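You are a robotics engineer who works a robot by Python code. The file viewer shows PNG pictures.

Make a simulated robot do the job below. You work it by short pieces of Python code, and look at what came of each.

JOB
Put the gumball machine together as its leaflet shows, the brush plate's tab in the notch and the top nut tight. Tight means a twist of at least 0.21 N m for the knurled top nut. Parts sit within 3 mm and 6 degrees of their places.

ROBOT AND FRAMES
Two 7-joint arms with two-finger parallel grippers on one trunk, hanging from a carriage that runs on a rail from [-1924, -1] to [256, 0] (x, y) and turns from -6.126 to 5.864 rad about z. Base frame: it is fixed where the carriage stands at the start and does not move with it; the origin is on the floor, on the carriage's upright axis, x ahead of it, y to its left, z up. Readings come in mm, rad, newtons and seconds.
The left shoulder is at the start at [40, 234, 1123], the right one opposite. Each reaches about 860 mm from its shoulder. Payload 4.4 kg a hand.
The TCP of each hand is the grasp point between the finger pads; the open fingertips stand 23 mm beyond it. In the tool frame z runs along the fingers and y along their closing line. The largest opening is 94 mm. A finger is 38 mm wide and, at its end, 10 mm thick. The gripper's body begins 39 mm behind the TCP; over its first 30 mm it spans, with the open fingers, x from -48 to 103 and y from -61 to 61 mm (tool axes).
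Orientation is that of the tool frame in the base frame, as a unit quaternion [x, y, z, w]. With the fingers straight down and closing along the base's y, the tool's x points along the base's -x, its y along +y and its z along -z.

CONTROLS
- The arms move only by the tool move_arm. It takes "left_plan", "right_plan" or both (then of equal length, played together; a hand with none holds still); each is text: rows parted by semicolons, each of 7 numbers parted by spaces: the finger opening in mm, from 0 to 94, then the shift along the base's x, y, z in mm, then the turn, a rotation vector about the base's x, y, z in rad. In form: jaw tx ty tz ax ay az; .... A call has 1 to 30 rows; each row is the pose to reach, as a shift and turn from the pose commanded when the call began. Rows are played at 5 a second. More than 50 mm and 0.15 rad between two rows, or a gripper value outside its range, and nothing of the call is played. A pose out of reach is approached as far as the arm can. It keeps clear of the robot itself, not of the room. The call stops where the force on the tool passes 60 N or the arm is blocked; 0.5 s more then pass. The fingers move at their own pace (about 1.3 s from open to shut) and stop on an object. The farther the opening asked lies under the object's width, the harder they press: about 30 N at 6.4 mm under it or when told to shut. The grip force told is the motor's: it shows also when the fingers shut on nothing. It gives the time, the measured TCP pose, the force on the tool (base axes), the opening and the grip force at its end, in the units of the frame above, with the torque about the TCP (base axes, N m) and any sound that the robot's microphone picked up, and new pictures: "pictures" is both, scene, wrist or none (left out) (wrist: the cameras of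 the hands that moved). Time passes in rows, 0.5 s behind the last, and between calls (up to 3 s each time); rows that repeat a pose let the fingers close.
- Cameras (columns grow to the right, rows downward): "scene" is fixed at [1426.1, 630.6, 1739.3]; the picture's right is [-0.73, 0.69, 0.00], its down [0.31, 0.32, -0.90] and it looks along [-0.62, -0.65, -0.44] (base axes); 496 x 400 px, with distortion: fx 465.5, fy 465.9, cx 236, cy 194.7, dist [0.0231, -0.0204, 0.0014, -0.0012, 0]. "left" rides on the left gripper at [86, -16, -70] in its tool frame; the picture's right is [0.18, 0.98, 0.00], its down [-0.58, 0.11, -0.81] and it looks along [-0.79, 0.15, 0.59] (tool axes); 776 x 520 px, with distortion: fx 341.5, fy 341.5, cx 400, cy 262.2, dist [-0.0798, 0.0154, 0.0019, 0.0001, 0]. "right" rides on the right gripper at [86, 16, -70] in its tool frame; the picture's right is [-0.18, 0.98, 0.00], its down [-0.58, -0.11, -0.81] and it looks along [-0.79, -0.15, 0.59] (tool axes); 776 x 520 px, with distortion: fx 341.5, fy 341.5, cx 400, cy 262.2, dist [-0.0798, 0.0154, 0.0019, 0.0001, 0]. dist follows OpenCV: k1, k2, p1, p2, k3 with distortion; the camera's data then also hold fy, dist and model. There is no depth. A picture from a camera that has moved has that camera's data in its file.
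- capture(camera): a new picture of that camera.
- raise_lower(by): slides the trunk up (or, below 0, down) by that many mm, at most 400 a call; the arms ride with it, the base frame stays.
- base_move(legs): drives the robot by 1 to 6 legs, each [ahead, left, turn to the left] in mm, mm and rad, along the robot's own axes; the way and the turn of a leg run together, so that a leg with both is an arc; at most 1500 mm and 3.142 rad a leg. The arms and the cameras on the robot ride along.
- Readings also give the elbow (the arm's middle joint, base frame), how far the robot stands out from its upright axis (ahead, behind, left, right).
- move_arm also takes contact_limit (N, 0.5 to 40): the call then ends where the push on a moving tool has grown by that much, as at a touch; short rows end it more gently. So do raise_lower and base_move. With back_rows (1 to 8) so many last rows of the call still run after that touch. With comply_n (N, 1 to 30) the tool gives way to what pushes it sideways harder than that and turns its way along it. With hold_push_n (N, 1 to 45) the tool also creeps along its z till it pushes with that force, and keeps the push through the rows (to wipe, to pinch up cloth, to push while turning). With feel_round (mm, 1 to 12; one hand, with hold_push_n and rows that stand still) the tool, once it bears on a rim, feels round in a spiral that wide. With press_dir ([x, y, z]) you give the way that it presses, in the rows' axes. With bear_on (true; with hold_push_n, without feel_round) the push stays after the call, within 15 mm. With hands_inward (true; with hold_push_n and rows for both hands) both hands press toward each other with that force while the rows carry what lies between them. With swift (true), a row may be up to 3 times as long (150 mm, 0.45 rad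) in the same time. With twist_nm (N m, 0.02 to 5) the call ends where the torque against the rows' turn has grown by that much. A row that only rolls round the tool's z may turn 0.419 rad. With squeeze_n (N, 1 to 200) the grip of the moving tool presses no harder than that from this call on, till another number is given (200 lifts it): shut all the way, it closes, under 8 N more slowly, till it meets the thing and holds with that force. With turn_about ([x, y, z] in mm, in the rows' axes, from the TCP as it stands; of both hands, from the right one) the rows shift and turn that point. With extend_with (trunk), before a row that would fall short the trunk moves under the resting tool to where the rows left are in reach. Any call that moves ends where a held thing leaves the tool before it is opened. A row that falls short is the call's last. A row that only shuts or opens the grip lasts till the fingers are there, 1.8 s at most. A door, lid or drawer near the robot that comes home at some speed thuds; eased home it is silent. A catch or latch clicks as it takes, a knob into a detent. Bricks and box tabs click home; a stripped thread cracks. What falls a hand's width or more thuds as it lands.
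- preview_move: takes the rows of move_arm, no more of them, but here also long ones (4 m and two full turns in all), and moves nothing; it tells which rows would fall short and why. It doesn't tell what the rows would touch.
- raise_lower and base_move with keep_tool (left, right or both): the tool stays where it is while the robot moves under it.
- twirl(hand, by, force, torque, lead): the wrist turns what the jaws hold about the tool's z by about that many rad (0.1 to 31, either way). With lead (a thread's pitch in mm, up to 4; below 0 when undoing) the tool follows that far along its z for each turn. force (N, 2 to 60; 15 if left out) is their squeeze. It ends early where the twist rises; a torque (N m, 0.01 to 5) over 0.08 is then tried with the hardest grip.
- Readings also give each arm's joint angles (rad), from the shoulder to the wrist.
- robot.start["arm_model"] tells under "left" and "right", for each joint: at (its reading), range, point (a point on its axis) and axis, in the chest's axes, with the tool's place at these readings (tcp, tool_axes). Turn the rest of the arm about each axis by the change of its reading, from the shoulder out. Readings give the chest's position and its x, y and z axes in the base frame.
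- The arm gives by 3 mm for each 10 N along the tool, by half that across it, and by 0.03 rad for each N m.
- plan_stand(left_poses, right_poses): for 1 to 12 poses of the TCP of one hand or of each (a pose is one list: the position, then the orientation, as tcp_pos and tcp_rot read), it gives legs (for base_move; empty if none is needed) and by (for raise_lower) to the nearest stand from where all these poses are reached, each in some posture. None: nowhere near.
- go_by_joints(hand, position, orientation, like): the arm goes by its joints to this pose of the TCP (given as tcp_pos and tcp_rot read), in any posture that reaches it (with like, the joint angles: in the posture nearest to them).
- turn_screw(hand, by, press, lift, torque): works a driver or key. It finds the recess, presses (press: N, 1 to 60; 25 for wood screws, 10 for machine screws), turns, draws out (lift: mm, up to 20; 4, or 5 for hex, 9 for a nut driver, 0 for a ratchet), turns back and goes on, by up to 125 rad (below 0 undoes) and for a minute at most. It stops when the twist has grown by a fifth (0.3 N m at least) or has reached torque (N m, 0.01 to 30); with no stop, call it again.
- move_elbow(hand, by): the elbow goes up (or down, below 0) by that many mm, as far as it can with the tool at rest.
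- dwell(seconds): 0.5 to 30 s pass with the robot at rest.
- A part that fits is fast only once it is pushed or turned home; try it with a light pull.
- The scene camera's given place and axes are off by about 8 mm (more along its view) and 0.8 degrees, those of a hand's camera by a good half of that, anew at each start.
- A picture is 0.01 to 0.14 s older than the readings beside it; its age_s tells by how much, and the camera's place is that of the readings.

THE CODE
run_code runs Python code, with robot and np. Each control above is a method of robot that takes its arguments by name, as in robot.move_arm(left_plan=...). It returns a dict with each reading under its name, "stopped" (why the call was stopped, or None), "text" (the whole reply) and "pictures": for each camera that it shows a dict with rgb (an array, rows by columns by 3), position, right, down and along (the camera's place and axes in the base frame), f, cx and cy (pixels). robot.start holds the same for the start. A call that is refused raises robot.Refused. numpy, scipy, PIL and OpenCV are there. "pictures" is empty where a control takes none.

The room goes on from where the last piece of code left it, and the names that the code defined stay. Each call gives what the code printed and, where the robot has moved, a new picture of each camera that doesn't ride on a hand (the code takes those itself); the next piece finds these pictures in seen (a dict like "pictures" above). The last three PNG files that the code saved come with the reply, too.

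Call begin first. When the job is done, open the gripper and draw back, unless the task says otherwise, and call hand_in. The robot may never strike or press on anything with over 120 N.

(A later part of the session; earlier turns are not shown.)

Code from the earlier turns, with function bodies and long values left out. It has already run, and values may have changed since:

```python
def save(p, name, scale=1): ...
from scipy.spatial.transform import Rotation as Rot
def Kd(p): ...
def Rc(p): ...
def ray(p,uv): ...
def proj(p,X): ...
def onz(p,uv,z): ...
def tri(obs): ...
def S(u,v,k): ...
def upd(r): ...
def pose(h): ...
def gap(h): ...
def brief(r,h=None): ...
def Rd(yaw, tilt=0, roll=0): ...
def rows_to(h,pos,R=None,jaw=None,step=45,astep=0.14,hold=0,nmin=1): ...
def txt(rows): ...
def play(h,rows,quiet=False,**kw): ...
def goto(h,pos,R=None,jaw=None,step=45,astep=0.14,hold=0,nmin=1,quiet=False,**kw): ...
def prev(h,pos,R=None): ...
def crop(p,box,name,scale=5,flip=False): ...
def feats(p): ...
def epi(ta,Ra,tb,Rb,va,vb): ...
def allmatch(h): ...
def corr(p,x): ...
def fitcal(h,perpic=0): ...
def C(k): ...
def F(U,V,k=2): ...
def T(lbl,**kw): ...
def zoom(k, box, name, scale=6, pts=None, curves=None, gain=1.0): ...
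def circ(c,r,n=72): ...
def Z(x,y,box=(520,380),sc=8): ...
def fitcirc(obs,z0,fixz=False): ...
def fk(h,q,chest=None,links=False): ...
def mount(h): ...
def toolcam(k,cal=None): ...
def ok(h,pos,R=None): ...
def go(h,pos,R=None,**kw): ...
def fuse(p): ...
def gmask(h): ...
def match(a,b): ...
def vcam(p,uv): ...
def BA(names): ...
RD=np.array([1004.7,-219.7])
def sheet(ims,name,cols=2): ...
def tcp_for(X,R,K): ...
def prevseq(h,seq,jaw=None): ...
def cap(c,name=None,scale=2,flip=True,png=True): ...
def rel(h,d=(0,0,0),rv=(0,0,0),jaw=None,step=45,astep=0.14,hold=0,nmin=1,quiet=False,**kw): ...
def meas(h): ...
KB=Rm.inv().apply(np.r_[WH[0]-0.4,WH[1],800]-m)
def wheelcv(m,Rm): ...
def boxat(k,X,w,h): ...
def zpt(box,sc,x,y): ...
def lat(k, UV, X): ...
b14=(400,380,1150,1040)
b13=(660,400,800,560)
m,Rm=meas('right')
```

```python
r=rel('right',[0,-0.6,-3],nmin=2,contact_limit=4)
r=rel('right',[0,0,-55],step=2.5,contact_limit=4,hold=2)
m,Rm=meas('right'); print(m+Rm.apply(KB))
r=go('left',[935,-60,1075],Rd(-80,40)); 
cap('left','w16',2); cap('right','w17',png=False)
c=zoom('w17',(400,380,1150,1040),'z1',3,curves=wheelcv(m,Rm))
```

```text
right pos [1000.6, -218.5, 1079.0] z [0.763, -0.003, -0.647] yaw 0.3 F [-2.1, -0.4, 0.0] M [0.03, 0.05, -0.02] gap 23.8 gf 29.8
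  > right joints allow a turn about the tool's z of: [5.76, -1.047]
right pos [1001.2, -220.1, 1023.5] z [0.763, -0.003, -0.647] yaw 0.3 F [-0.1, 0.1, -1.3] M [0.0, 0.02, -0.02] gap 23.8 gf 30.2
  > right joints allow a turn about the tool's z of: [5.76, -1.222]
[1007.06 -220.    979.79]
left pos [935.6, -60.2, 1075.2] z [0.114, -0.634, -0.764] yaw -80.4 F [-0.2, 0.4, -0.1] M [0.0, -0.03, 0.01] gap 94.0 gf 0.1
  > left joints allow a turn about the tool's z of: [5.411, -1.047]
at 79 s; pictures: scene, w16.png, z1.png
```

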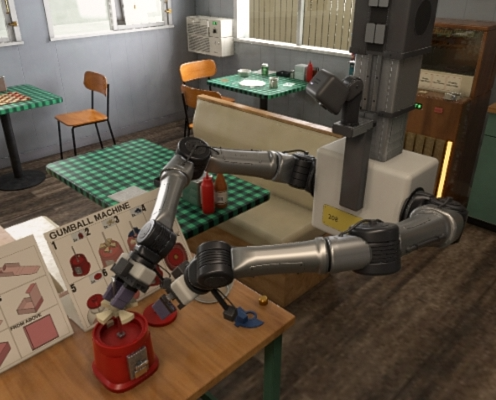

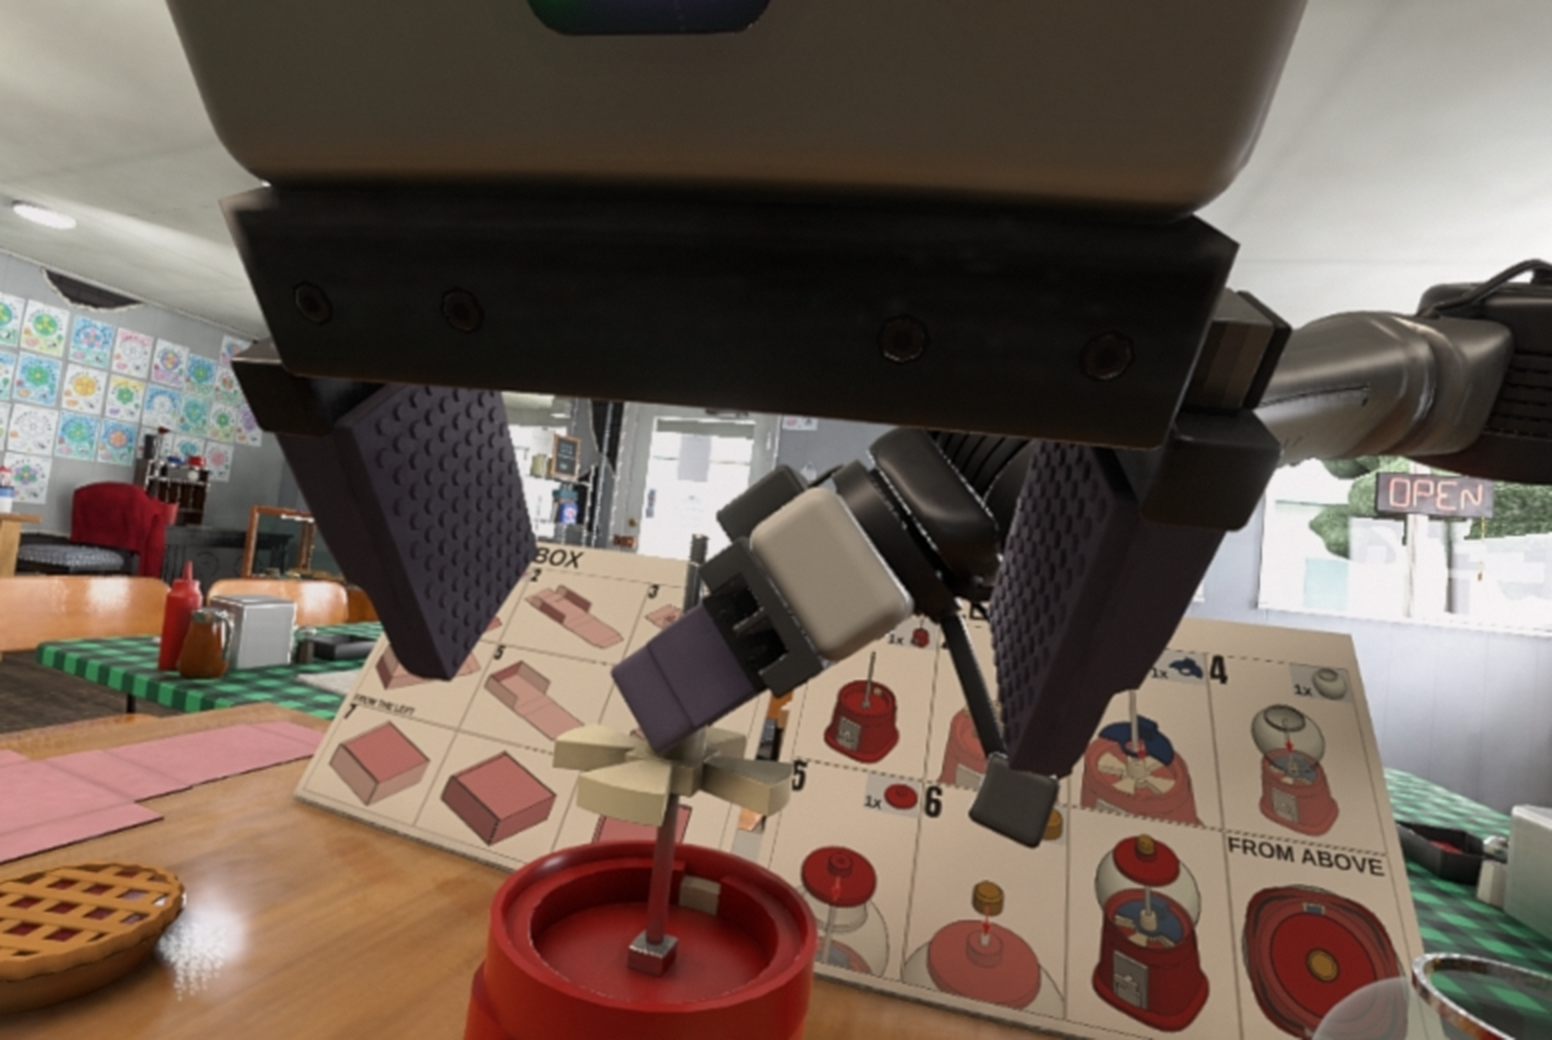

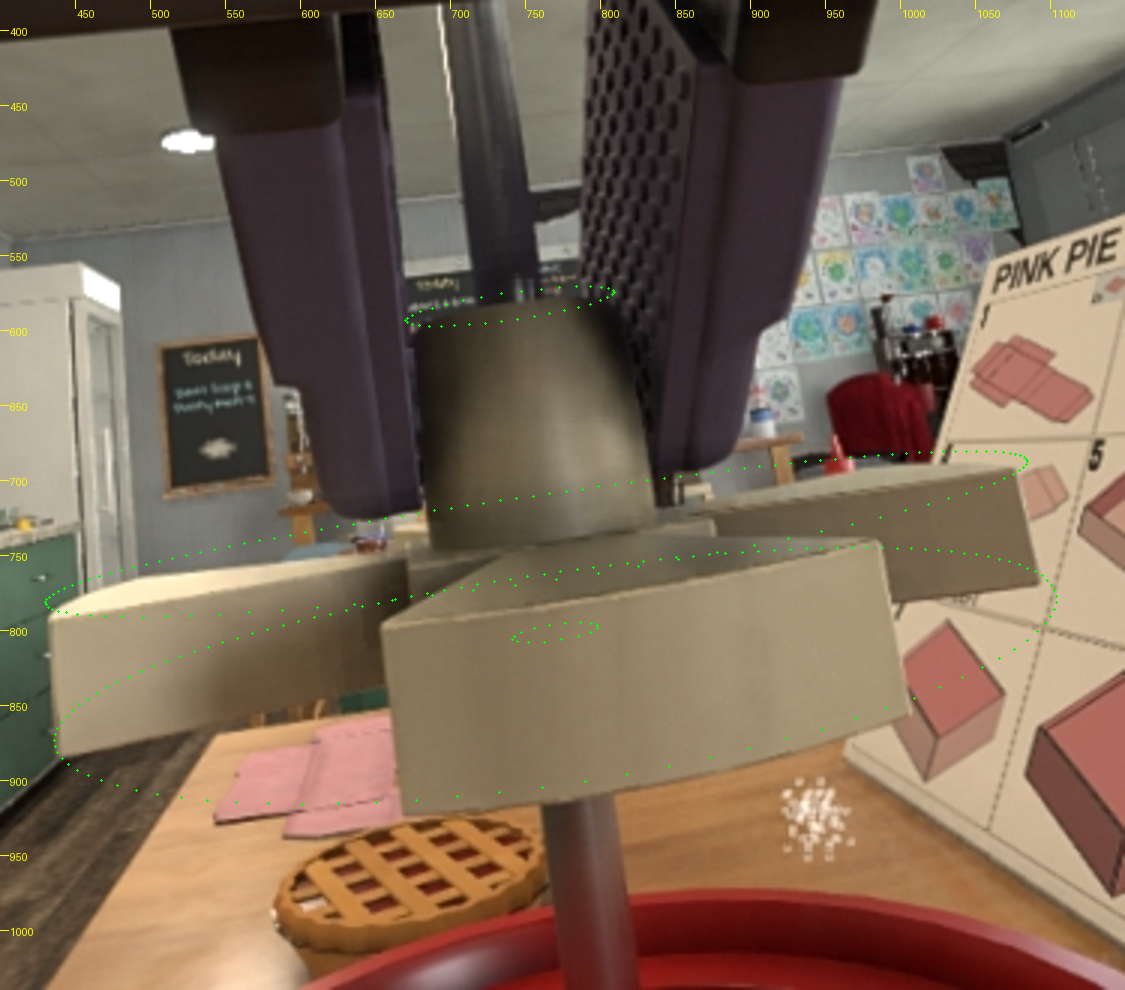

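```python
r=rel('right',[-0.3,0,-62],step=2.5,contact_limit=4,hold=2)
m,Rm=meas('right'); print(m+Rm.apply(KB))
r=go('left',[945,-80,990],Rd(-80,15)); 
cap('left','w18',png=False); 
c=zoom('w18',(400,400,1100,900),'z1',4,curves=wheelcv(m,Rm))
```

```text
right pos [1000.3, -219.8, 960.3] z [0.763, -0.003, -0.647] yaw 0.3 F [-0.5, -0.4, -0.4] M [-0.02, -0.03, -0.02] gap 23.8 gf 30.3
  > right joints allow a turn about the tool's z of: [5.76, -1.396]
[1007.09 -218.74  917.22]
left pos [944.0, -79.7, 991.0] z [0.045, -0.25, -0.967] yaw -79.9 F [0.5, -1.5, 0.9] M [-0.02, 0.01, 0.01] gap 94.0 gf 0.1
  > left joints allow a turn about the tool's z of: [5.236, -0.698]
at 86 s; pictures: scene, z1.png
```

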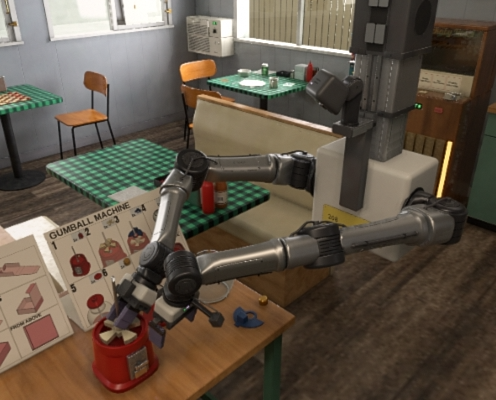

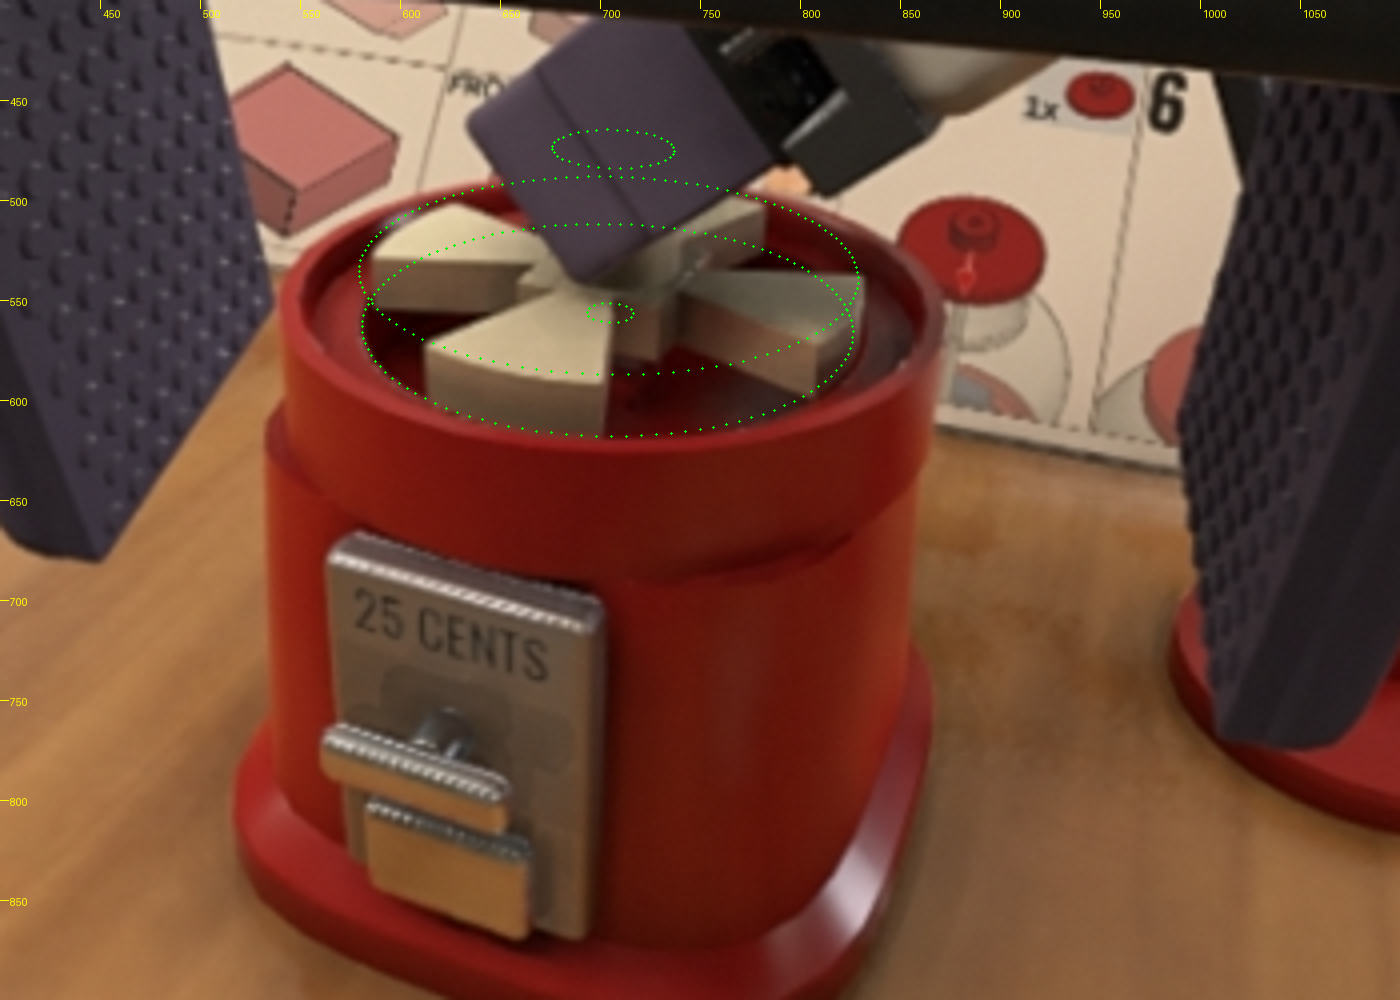

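```python
r=rel('right',[0,0,-20],step=1,contact_limit=4,hold=2)
m,Rm=meas('right'); print(m+Rm.apply(KB))
cap('left','w19',png=False); 
c=zoom('w19',(500,420,900,700),'z1',8,curves=wheelcv(m,Rm))
```

```text
right pos [1000.5, -219.4, 945.4] z [0.764, -0.004, -0.645] yaw 0.1 F [0.5, -0.2, 0.2] M [0.05, -0.01, -0.02] gap 23.8 gf 29.8
STOPPED: stopped in row 19 (right hand): the force on the tool changed by as much as was asked; the commanded pose now lies on the row's line, as far along as the tool got
  > right joints allow a turn about the tool's z of: [5.76, -1.396]
  > stopped in row 19 (right hand): the force on the tool changed by as much as was asked; the commanded pose now lies on the row's line, as far along as the tool got
[1006.67 -219.77  901.53]
at 90 s; pictures: scene, z1.png
```

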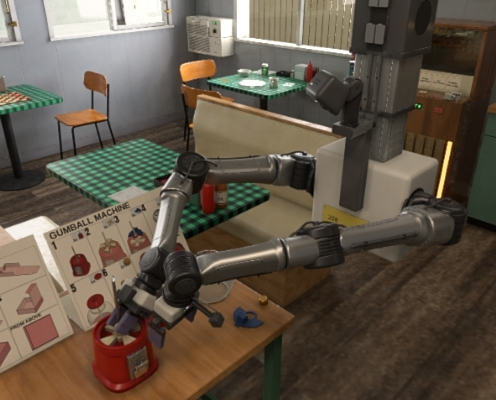

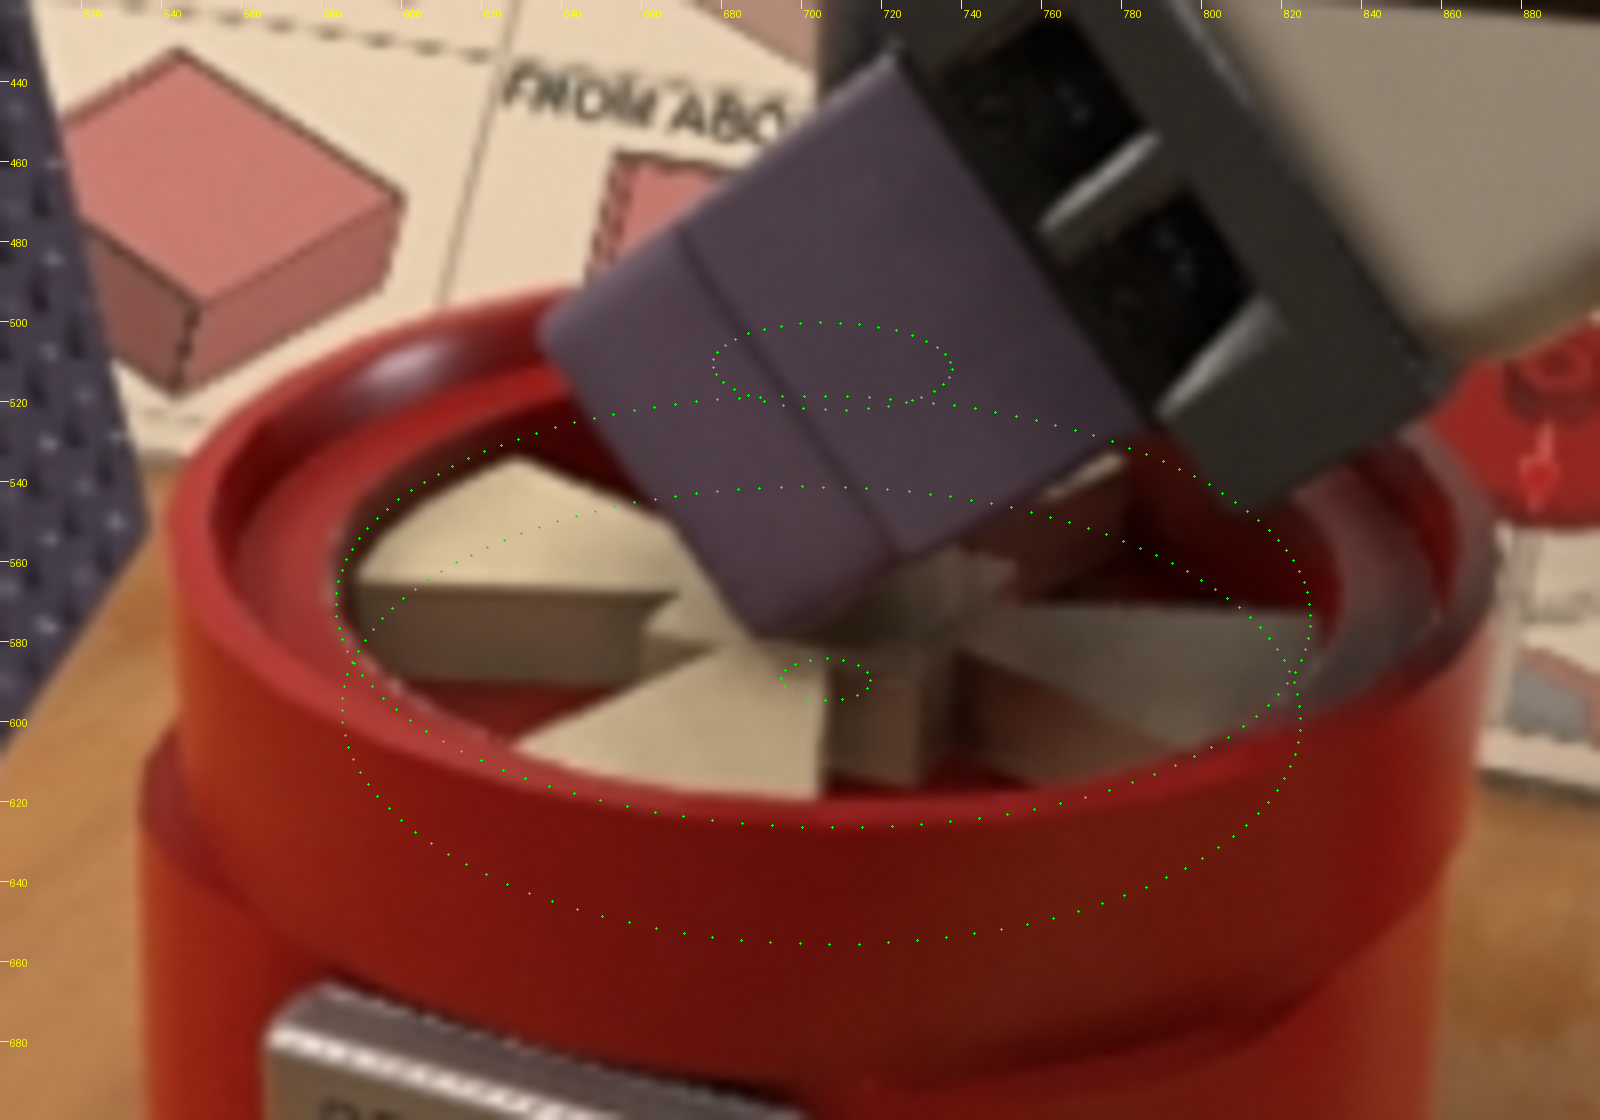

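```python
r=rel('right',jaw=40,hold=2)
r=rel('right',[-8,0,30],step=8,contact_limit=5)
r=rel('right',[-90,0,60],step=25)
r=go('left',[900,-20,1090],Rd(-80,10))
r=go('right',[900,-230,1040],Rd(0,-5),jaw=60)
cap('right','w20',png=False)
cv=[circ([*RD,913],50,120),circ([*RD,936.5],12,30)]
c=zoom('w20',boxat('w20',[*RD,915],440,380),'z1',7,curves=cv)
```

```text
right pos [1000.5, -219.4, 945.3] z [0.764, -0.004, -0.645] yaw 0.1 F [0.3, 0.1, 0.1] M [0.02, -0.01, 0.03] gap 40.0 gf 0.0
  > right joints allow a turn about the tool's z of: [5.76, -1.396]
right pos [993.1, -220.0, 975.4] z [0.764, -0.004, -0.645] yaw 0.1 F [-1.1, 0.9, -0.5] M [-0.01, 0.0, -0.01] gap 40.0 gf 0.1
  > right joints allow a turn about the tool's z of: [5.76, -1.396]
right pos [902.7, -220.3, 1035.0] z [0.765, -0.005, -0.644] yaw 0.2 F [0.2, -0.3, -1.0] M [0.0, 0.02, -0.03] gap 40.0 gf 0.1
  > right joints allow a turn about the tool's z of: [5.76, -1.571]
left pos [900.0, -19.4, 1089.5] z [0.037, -0.176, -0.984] yaw -79.9 F [-0.5, 0.6, -0.7] M [0.01, -0.01, 0.03] gap 94.0 gf 0.1
  > left joints allow a turn about the tool's z of: [5.585, -0.698]
right pos [900.4, -229.1, 1041.2] z [-0.09, 0.004, -0.996] yaw 0.2 F [0.3, 0.6, -0.2] M [-0.01, 0.04, 0.0] gap 60.1 gf 0.1
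  > right joints allow a turn about the tool's z of: [5.76, -0.349]
at 97 s; pictures: scene, z1.png
```

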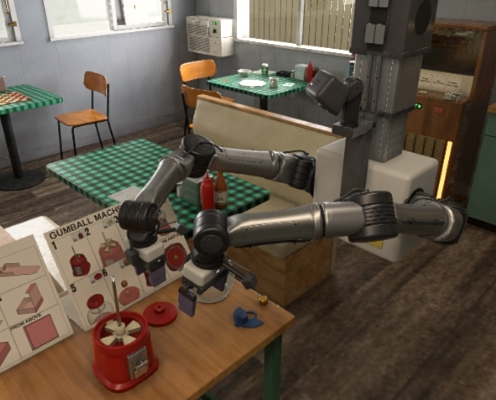

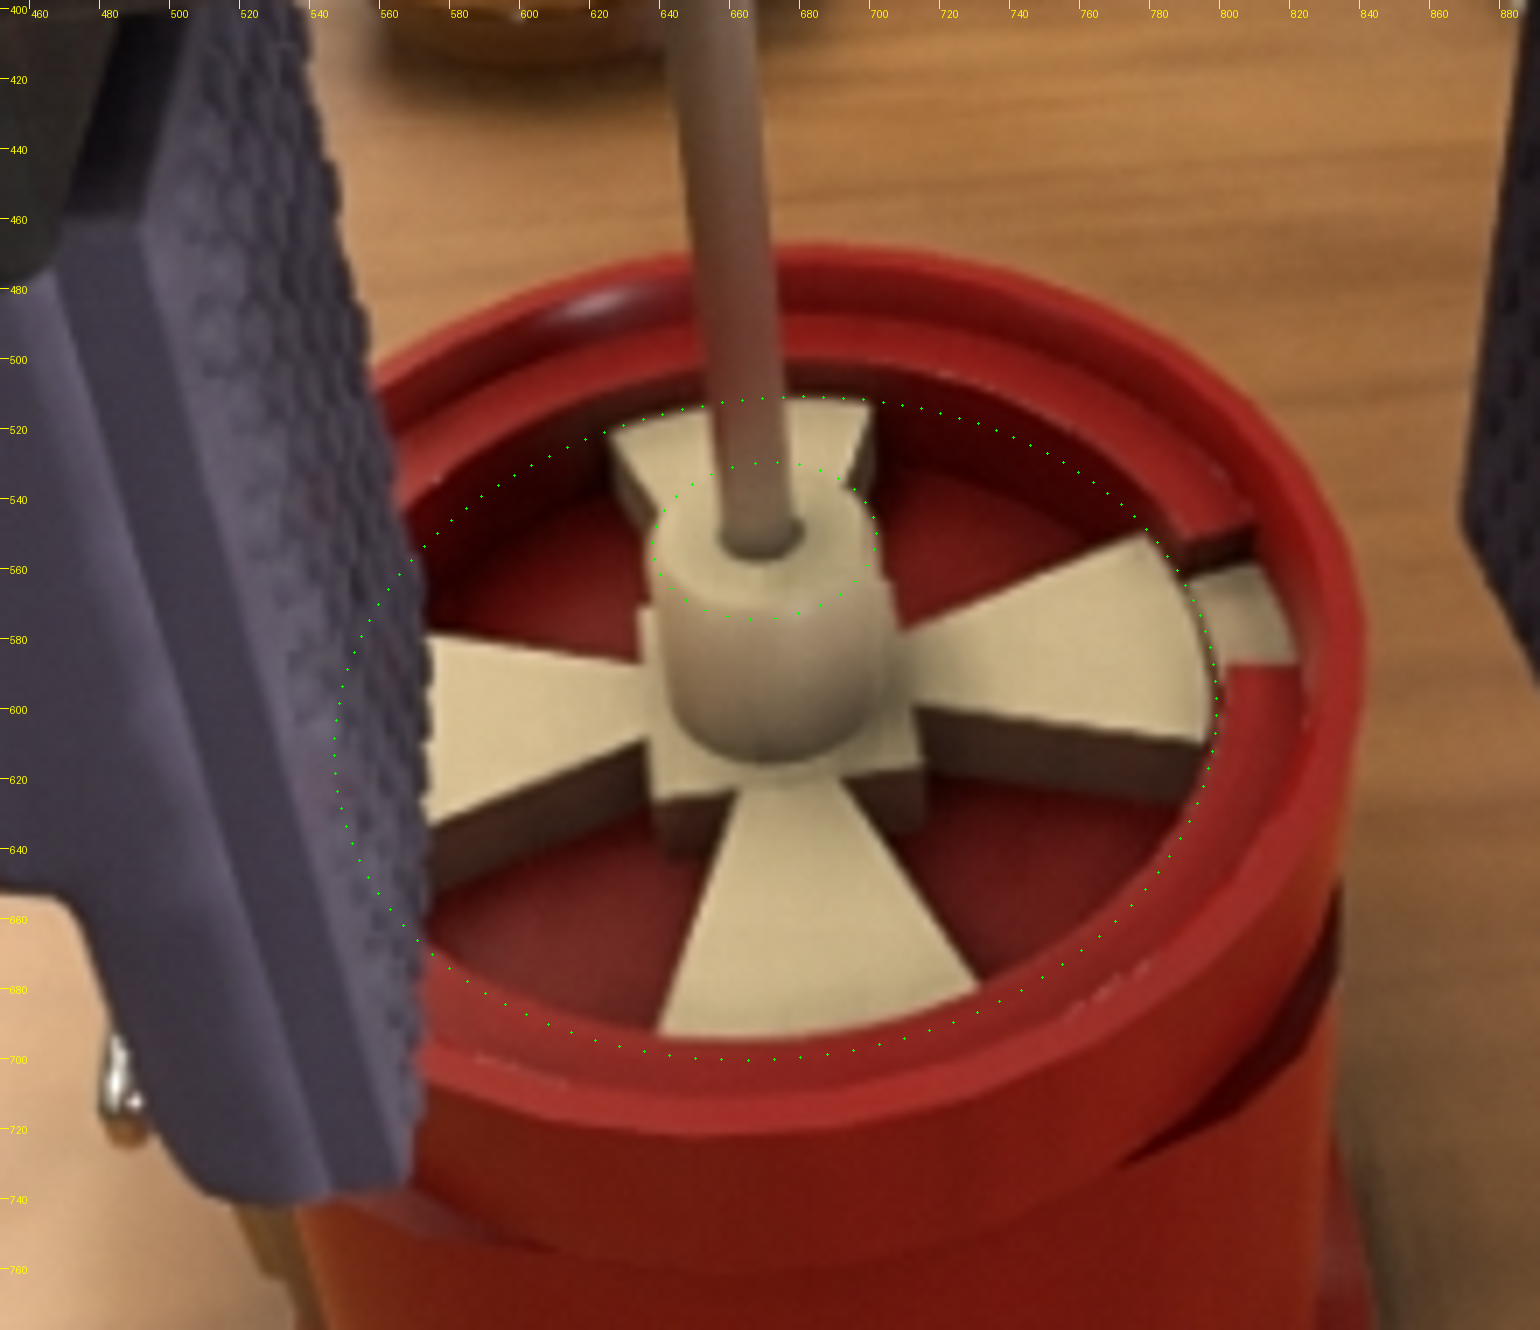

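```python
PL=np.array([643.5,-124.6])
cv=[circ([*PL,803],50,100),circ([*PL,803],14,40),circ([*PL,803],21,40)]
bs={k:boxat(k,[665,-124,808],280,280) for k in ['s5','s6','l3']}
print(bs)
sheet([zoom(k,bs[k],'z1',6,curves=cv,gain=1.6) for k in bs],'z1')
```

```text
{'s5': (796, 587, 1076, 867), 's6': (660, 727, 940, 1007), 'l3': (618, 484, 898, 764)}
at 97 s; pictures: z1.png
```

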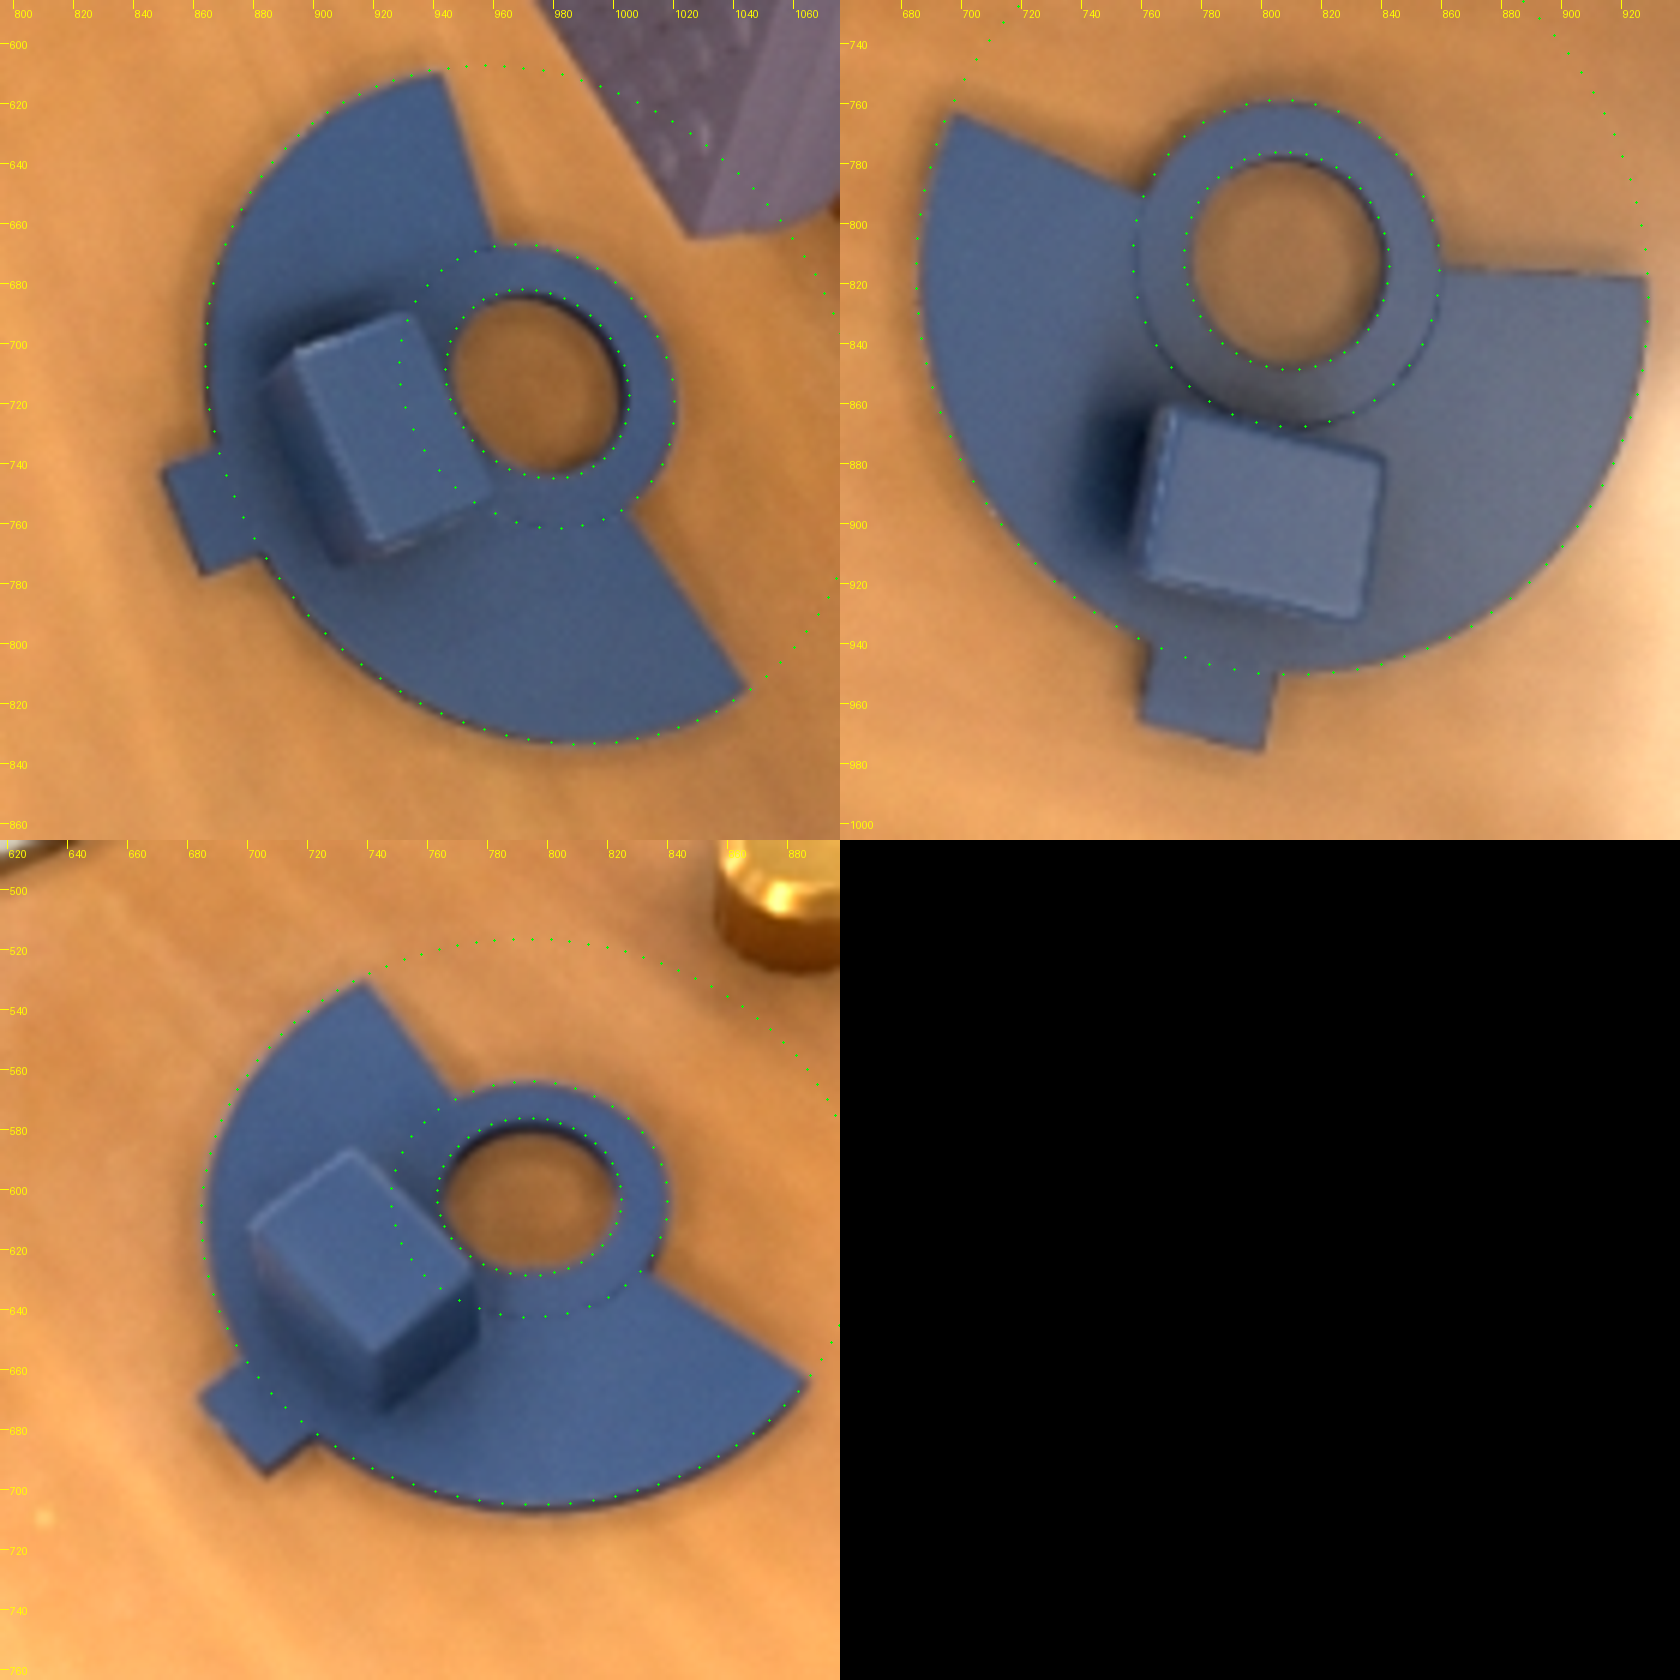

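```python
def z6(k,x,y): return zpt(bs[k],6,x,y)
BK=[T('in -y',s5=z6('s5',408,312),s6=z6('s6',1162-840,404),l3=z6('l3',351,1147-840)),
T('in +y',s5=z6('s5',494,497),s6=z6('s6',1388-840,458),l3=z6('l3',474,1273-840)),
T('out +y',s5=z6('s5',375,548),s6=z6('s6',1362-840,621),l3=z6('l3',374,1355-840)),
T('out -y',s5=z6('s5',294,351),s6=z6('s6',1142-840,577),l3=z6('l3',249,1226-840))]
print(np.mean(BK,0)-np.r_[PL,800])
```

```text
in -y [ 665.97 -138.48  823.04] [0.5, 0.5, 0.3]
in +y [ 666.22 -111.03  823.95] [0.2, 0.4, 0.3]
out +y [ 684.39 -110.69  823.52] [0.1, 0.2, 0.3]
out -y [ 685.04 -137.39  825.12] [0.8, 0.3, 0.6]
[31.9   0.21 23.91]
at 97 s; pictures: none, as the robot has not moved
```

```python
r=go('left',[700,200,1130],Rd(-100,0))
r=go('right',[780,-330,1130],Rd(-90,0))
r=upd(robot.base_move(legs=[[0,0,0.35]])); brief(r); print(r['robot x, y, heading'],r['chest position'])
r=upd(robot.raise_lower(by=45)); brief(r); print(r['chest position'])
KC=np.array([19,0,23.])
Rp=Rd(-179.2,27); Rq=Rd(-269.5,27)
cp=np.r_[PL+44*np.array([np.cos(0.014),np.sin(0.014)]),806]
cq=np.r_[RD+[0.4,-44],919]
up=np.array([0,0,1.])
prevseq('right',[([760,-130,1100],Rd(-150,10)),(tcp_for(cp+100*up,Rp,KC),Rp),(tcp_for(cp,Rp,KC),Rp),(tcp_for(cp+300*up,Rp,KC),Rp),(tcp_for([850,-230,1106],Rq,KC),Rq),(tcp_for(cq+187*up,Rq,KC),Rq),(tcp_for(cq+90*up,Rq,KC),Rq),(tcp_for(cq,Rq,KC),Rq)])
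```

```text
left pos [699.9, 199.8, 1130.7] z [-0.004, 0.005, -1.0] yaw -100.2 F [0.3, 0.4, -0.2] M [-0.01, 0.01, 0.0] gap 94.0 gf 0.0
  > left joints allow a turn about the tool's z of: [5.585, -0.698]
right pos [778.5, -329.6, 1129.5] z [-0.003, 0.0, -1.0] yaw -90.2 F [-0.1, 0.1, -0.2] M [0.0, 0.01, -0.02] gap 60.1 gf 0.1
  > right joints allow a turn about the tool's z of: [4.014, -2.094]
left pos [603.1, 341.5, 1130.3] z [-0.007, 0.004, -1.0] yaw -80.0 F [0.0, 0.1, -0.5] M [0.01, -0.01, 0.03] gap 94.0 gf 0.0
right pos [861.5, -128.7, 1130.2] z [-0.003, -0.0, -1.0] yaw -69.8 F [-0.1, 0.1, -0.3] M [0.02, -0.02, -0.02] gap 60.1 gf 0.0
[251.8, 0.4, 0.348] [250.4, -0.3, 1122.7]
left pos [604.1, 342.0, 1175.6] z [-0.009, 0.002, -1.0] yaw -80.0 F [-0.3, -0.4, 0.3] M [0.02, 0.0, 0.0] gap 94.0 gf 0.1
right pos [860.2, -127.6, 1174.9] z [-0.003, -0.0, -1.0] yaw -69.8 F [-0.1, -0.3, 0.8] M [0.0, 0.01, 0.02] gap 60.1 gf 0.0
[250.2, -0.8, 1170.4]
right hand would fall short: row 5, 6, 7, 8 (row 5: joint 7 at its end (1 is at the shoulder); short by 30.0 mm and 0.733 rad; another posture of the arm reaches the last pose; with extend_with the robot looks for a place from which the rows are in reach)
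at 105 s; pictures: scene
```

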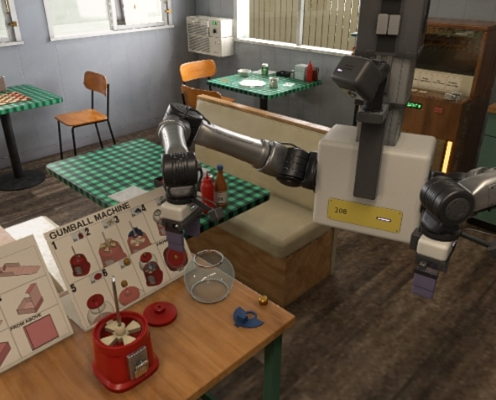

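```python
r=go('right',[760,-130,1080],Rd(-150,10),jaw=56)
r=go('right',tcp_for(cp+60*up,Rp,KC),Rp); print(r['right_elbow'],r['right_joint angles'])
prevseq('right',[(tcp_for(cp,Rp,KC),Rp),(tcp_for(cp+300*up,Rp,KC),Rp),(tcp_for([850,-230,1106],Rq,KC),Rq),(tcp_for(cq+187*up,Rq,KC),Rq),(tcp_for(cq+90*up,Rq,KC),Rq),(tcp_for(cq,Rq,KC),Rq)])
def platecv(c,yaw=0.8):
    c=np.array(c,float); Rz=Rot.from_euler('z',yaw,degrees=True)
    a=np.radians(np.linspace(-99,99,50))
    def seg(ps): return np.concatenate([np.linspace(p,q,8) for p,q in zip(ps[:-1],ps[1:])])
    out=[circ([0,0,3],13.5,40),circ([0,0,3],21,40),np.c_[49.5*np.cos(a),49.5*np.sin(a),np.full(50,3)],
      seg(np.array([[49,-7.7,3],[58,-7.7,3],[58,7.7,3],[49,7.7,3]])),seg(np.array([[22.7,-13.3,24],[41,-13.3,24],[41,13.3,24],[22.7,13.3,24],[22.7,-13.3,24]]))]
    return [c+Rz.apply(o) for o in out]
cap('right','p1',png=False)
zoom('p1',(350,400,1150,1040),'z1',4,curves=platecv([*PL,800]),gain=1.3);
```

```text
right pos [761.6, -130.7, 1080.5] z [-0.148, -0.087, -0.985] yaw -150.2 F [-0.7, -0.3, -0.4] M [0.0, 0.0, -0.01] gap 55.7 gf 0.0
  > right joints allow a turn about the tool's z of: [2.269, -3.665]
right pos [680.6, -122.1, 895.7] z [-0.457, -0.011, -0.89] yaw -178.7 F [0.0, -0.1, 1.2] M [-0.02, 0.02, -0.01] gap 55.7 gf 0.1
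  > right joints allow a turn about the tool's z of: [1.92, -4.189]
[687.2, -407.4, 1180.8] [1.717, 0.981, -2.159, 2.063, -1.229, 1.241, 1.229]
every row is in reach
at 109 s; pictures: scene, z1.png
```

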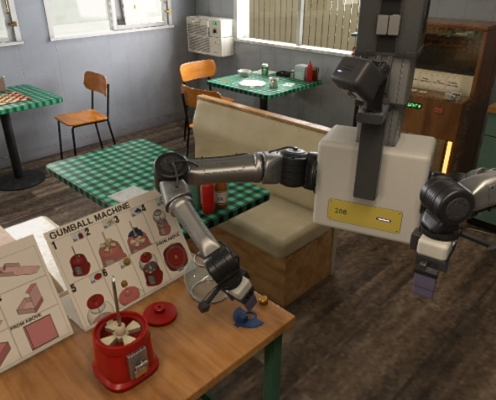

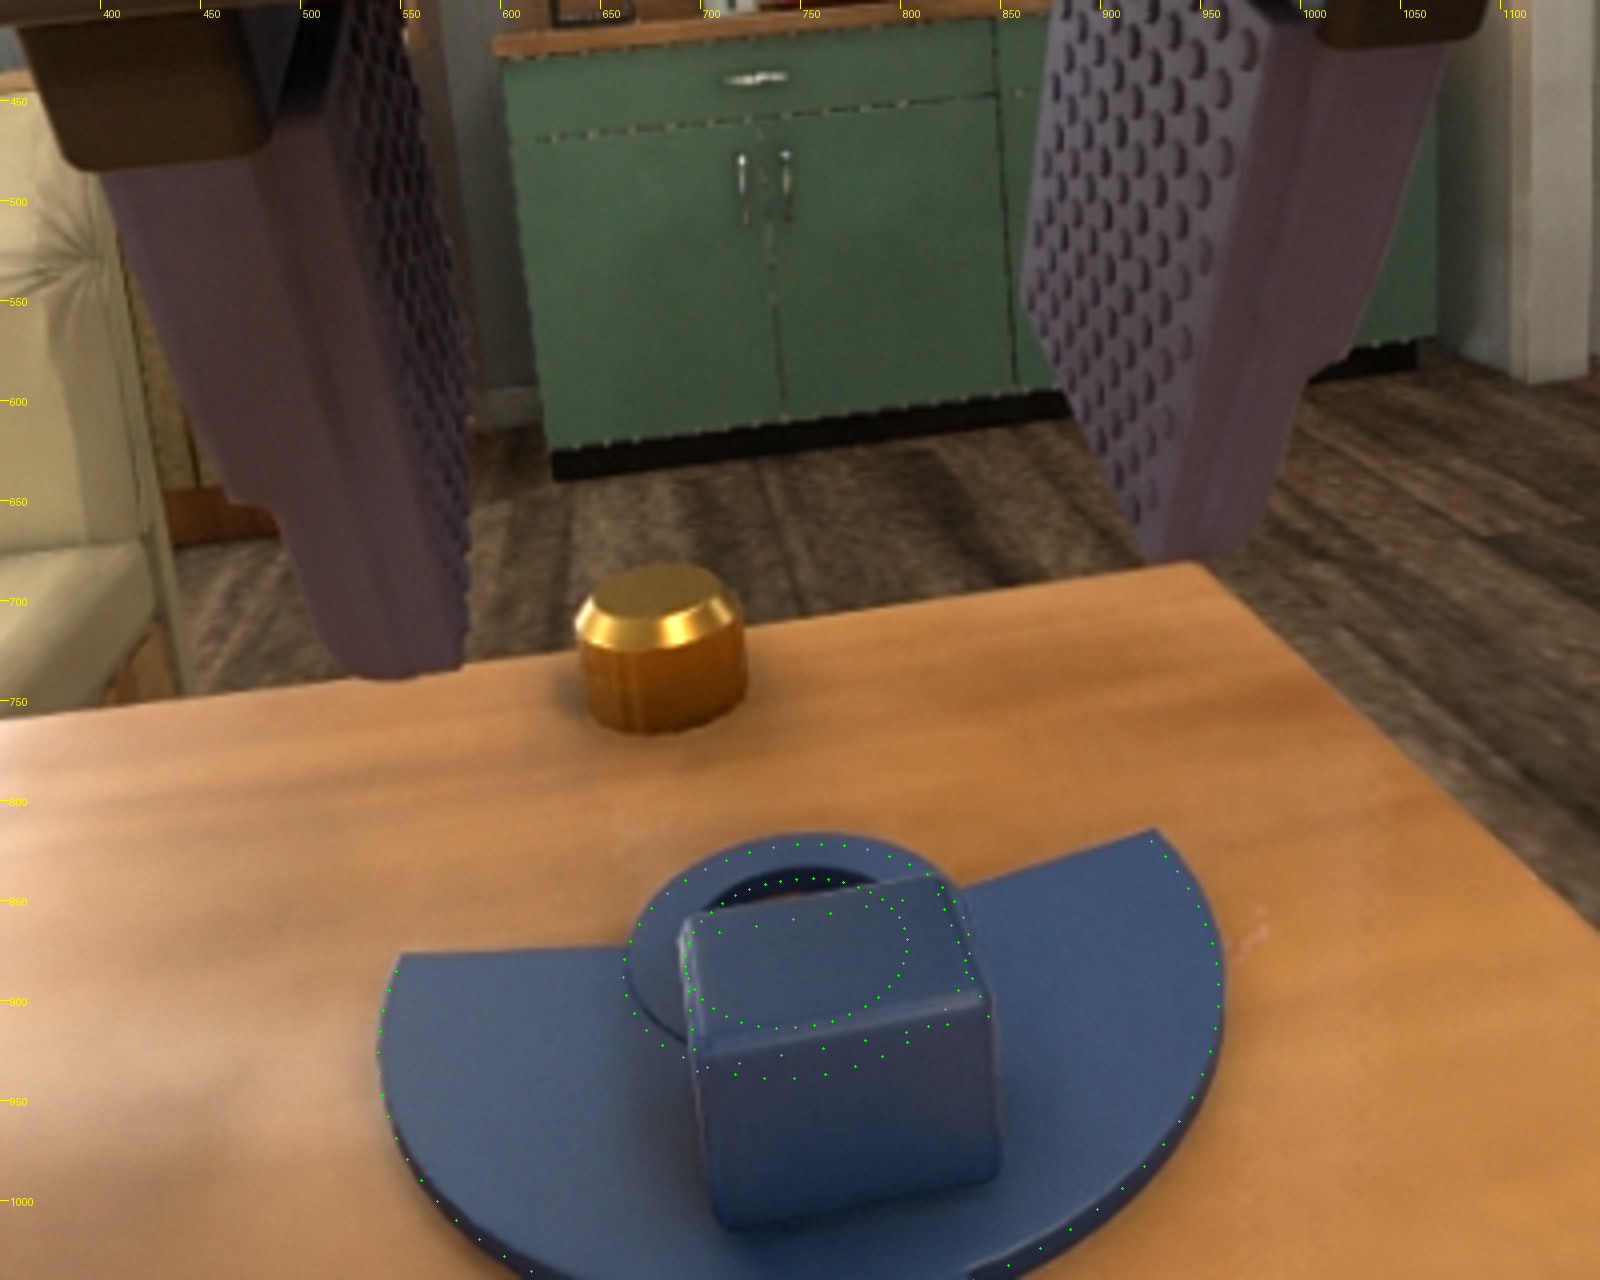

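```python
m,Rm=meas('right'); Kw=m+Rm.apply(KC); print(Kw, np.degrees((Rm*Rp.inv()).as_rotvec()))
r=rel('right',cp+8*up-Kw,rv=(Rp*Rm.inv()).as_rotvec(),step=10,contact_limit=5)
m,Rm=meas('right'); Kw=m+Rm.apply(KC); print(Kw-cp, np.degrees((Rm*Rp.inv()).as_rotvec()))
cap('right','p2',png=False)
zoom('p2',(350,400,1150,1040),'z1',4,curves=platecv([*PL,800]),gain=1.3);
```

```text
[ 686.16 -122.72  865.09] [-0.02  0.2   0.43]
right pos [682.5, -124.4, 843.9] z [-0.455, -0.005, -0.89] yaw -179.3 F [0.5, 0.7, -0.8] M [0.01, -0.02, 0.01] gap 55.7 gf 0.1
  > right joints allow a turn about the tool's z of: [1.92, -4.189]
[ 1.02 -1.1   8.  ] [ 0.09  0.09 -0.02]
at 111 s; pictures: scene, z1.png
```

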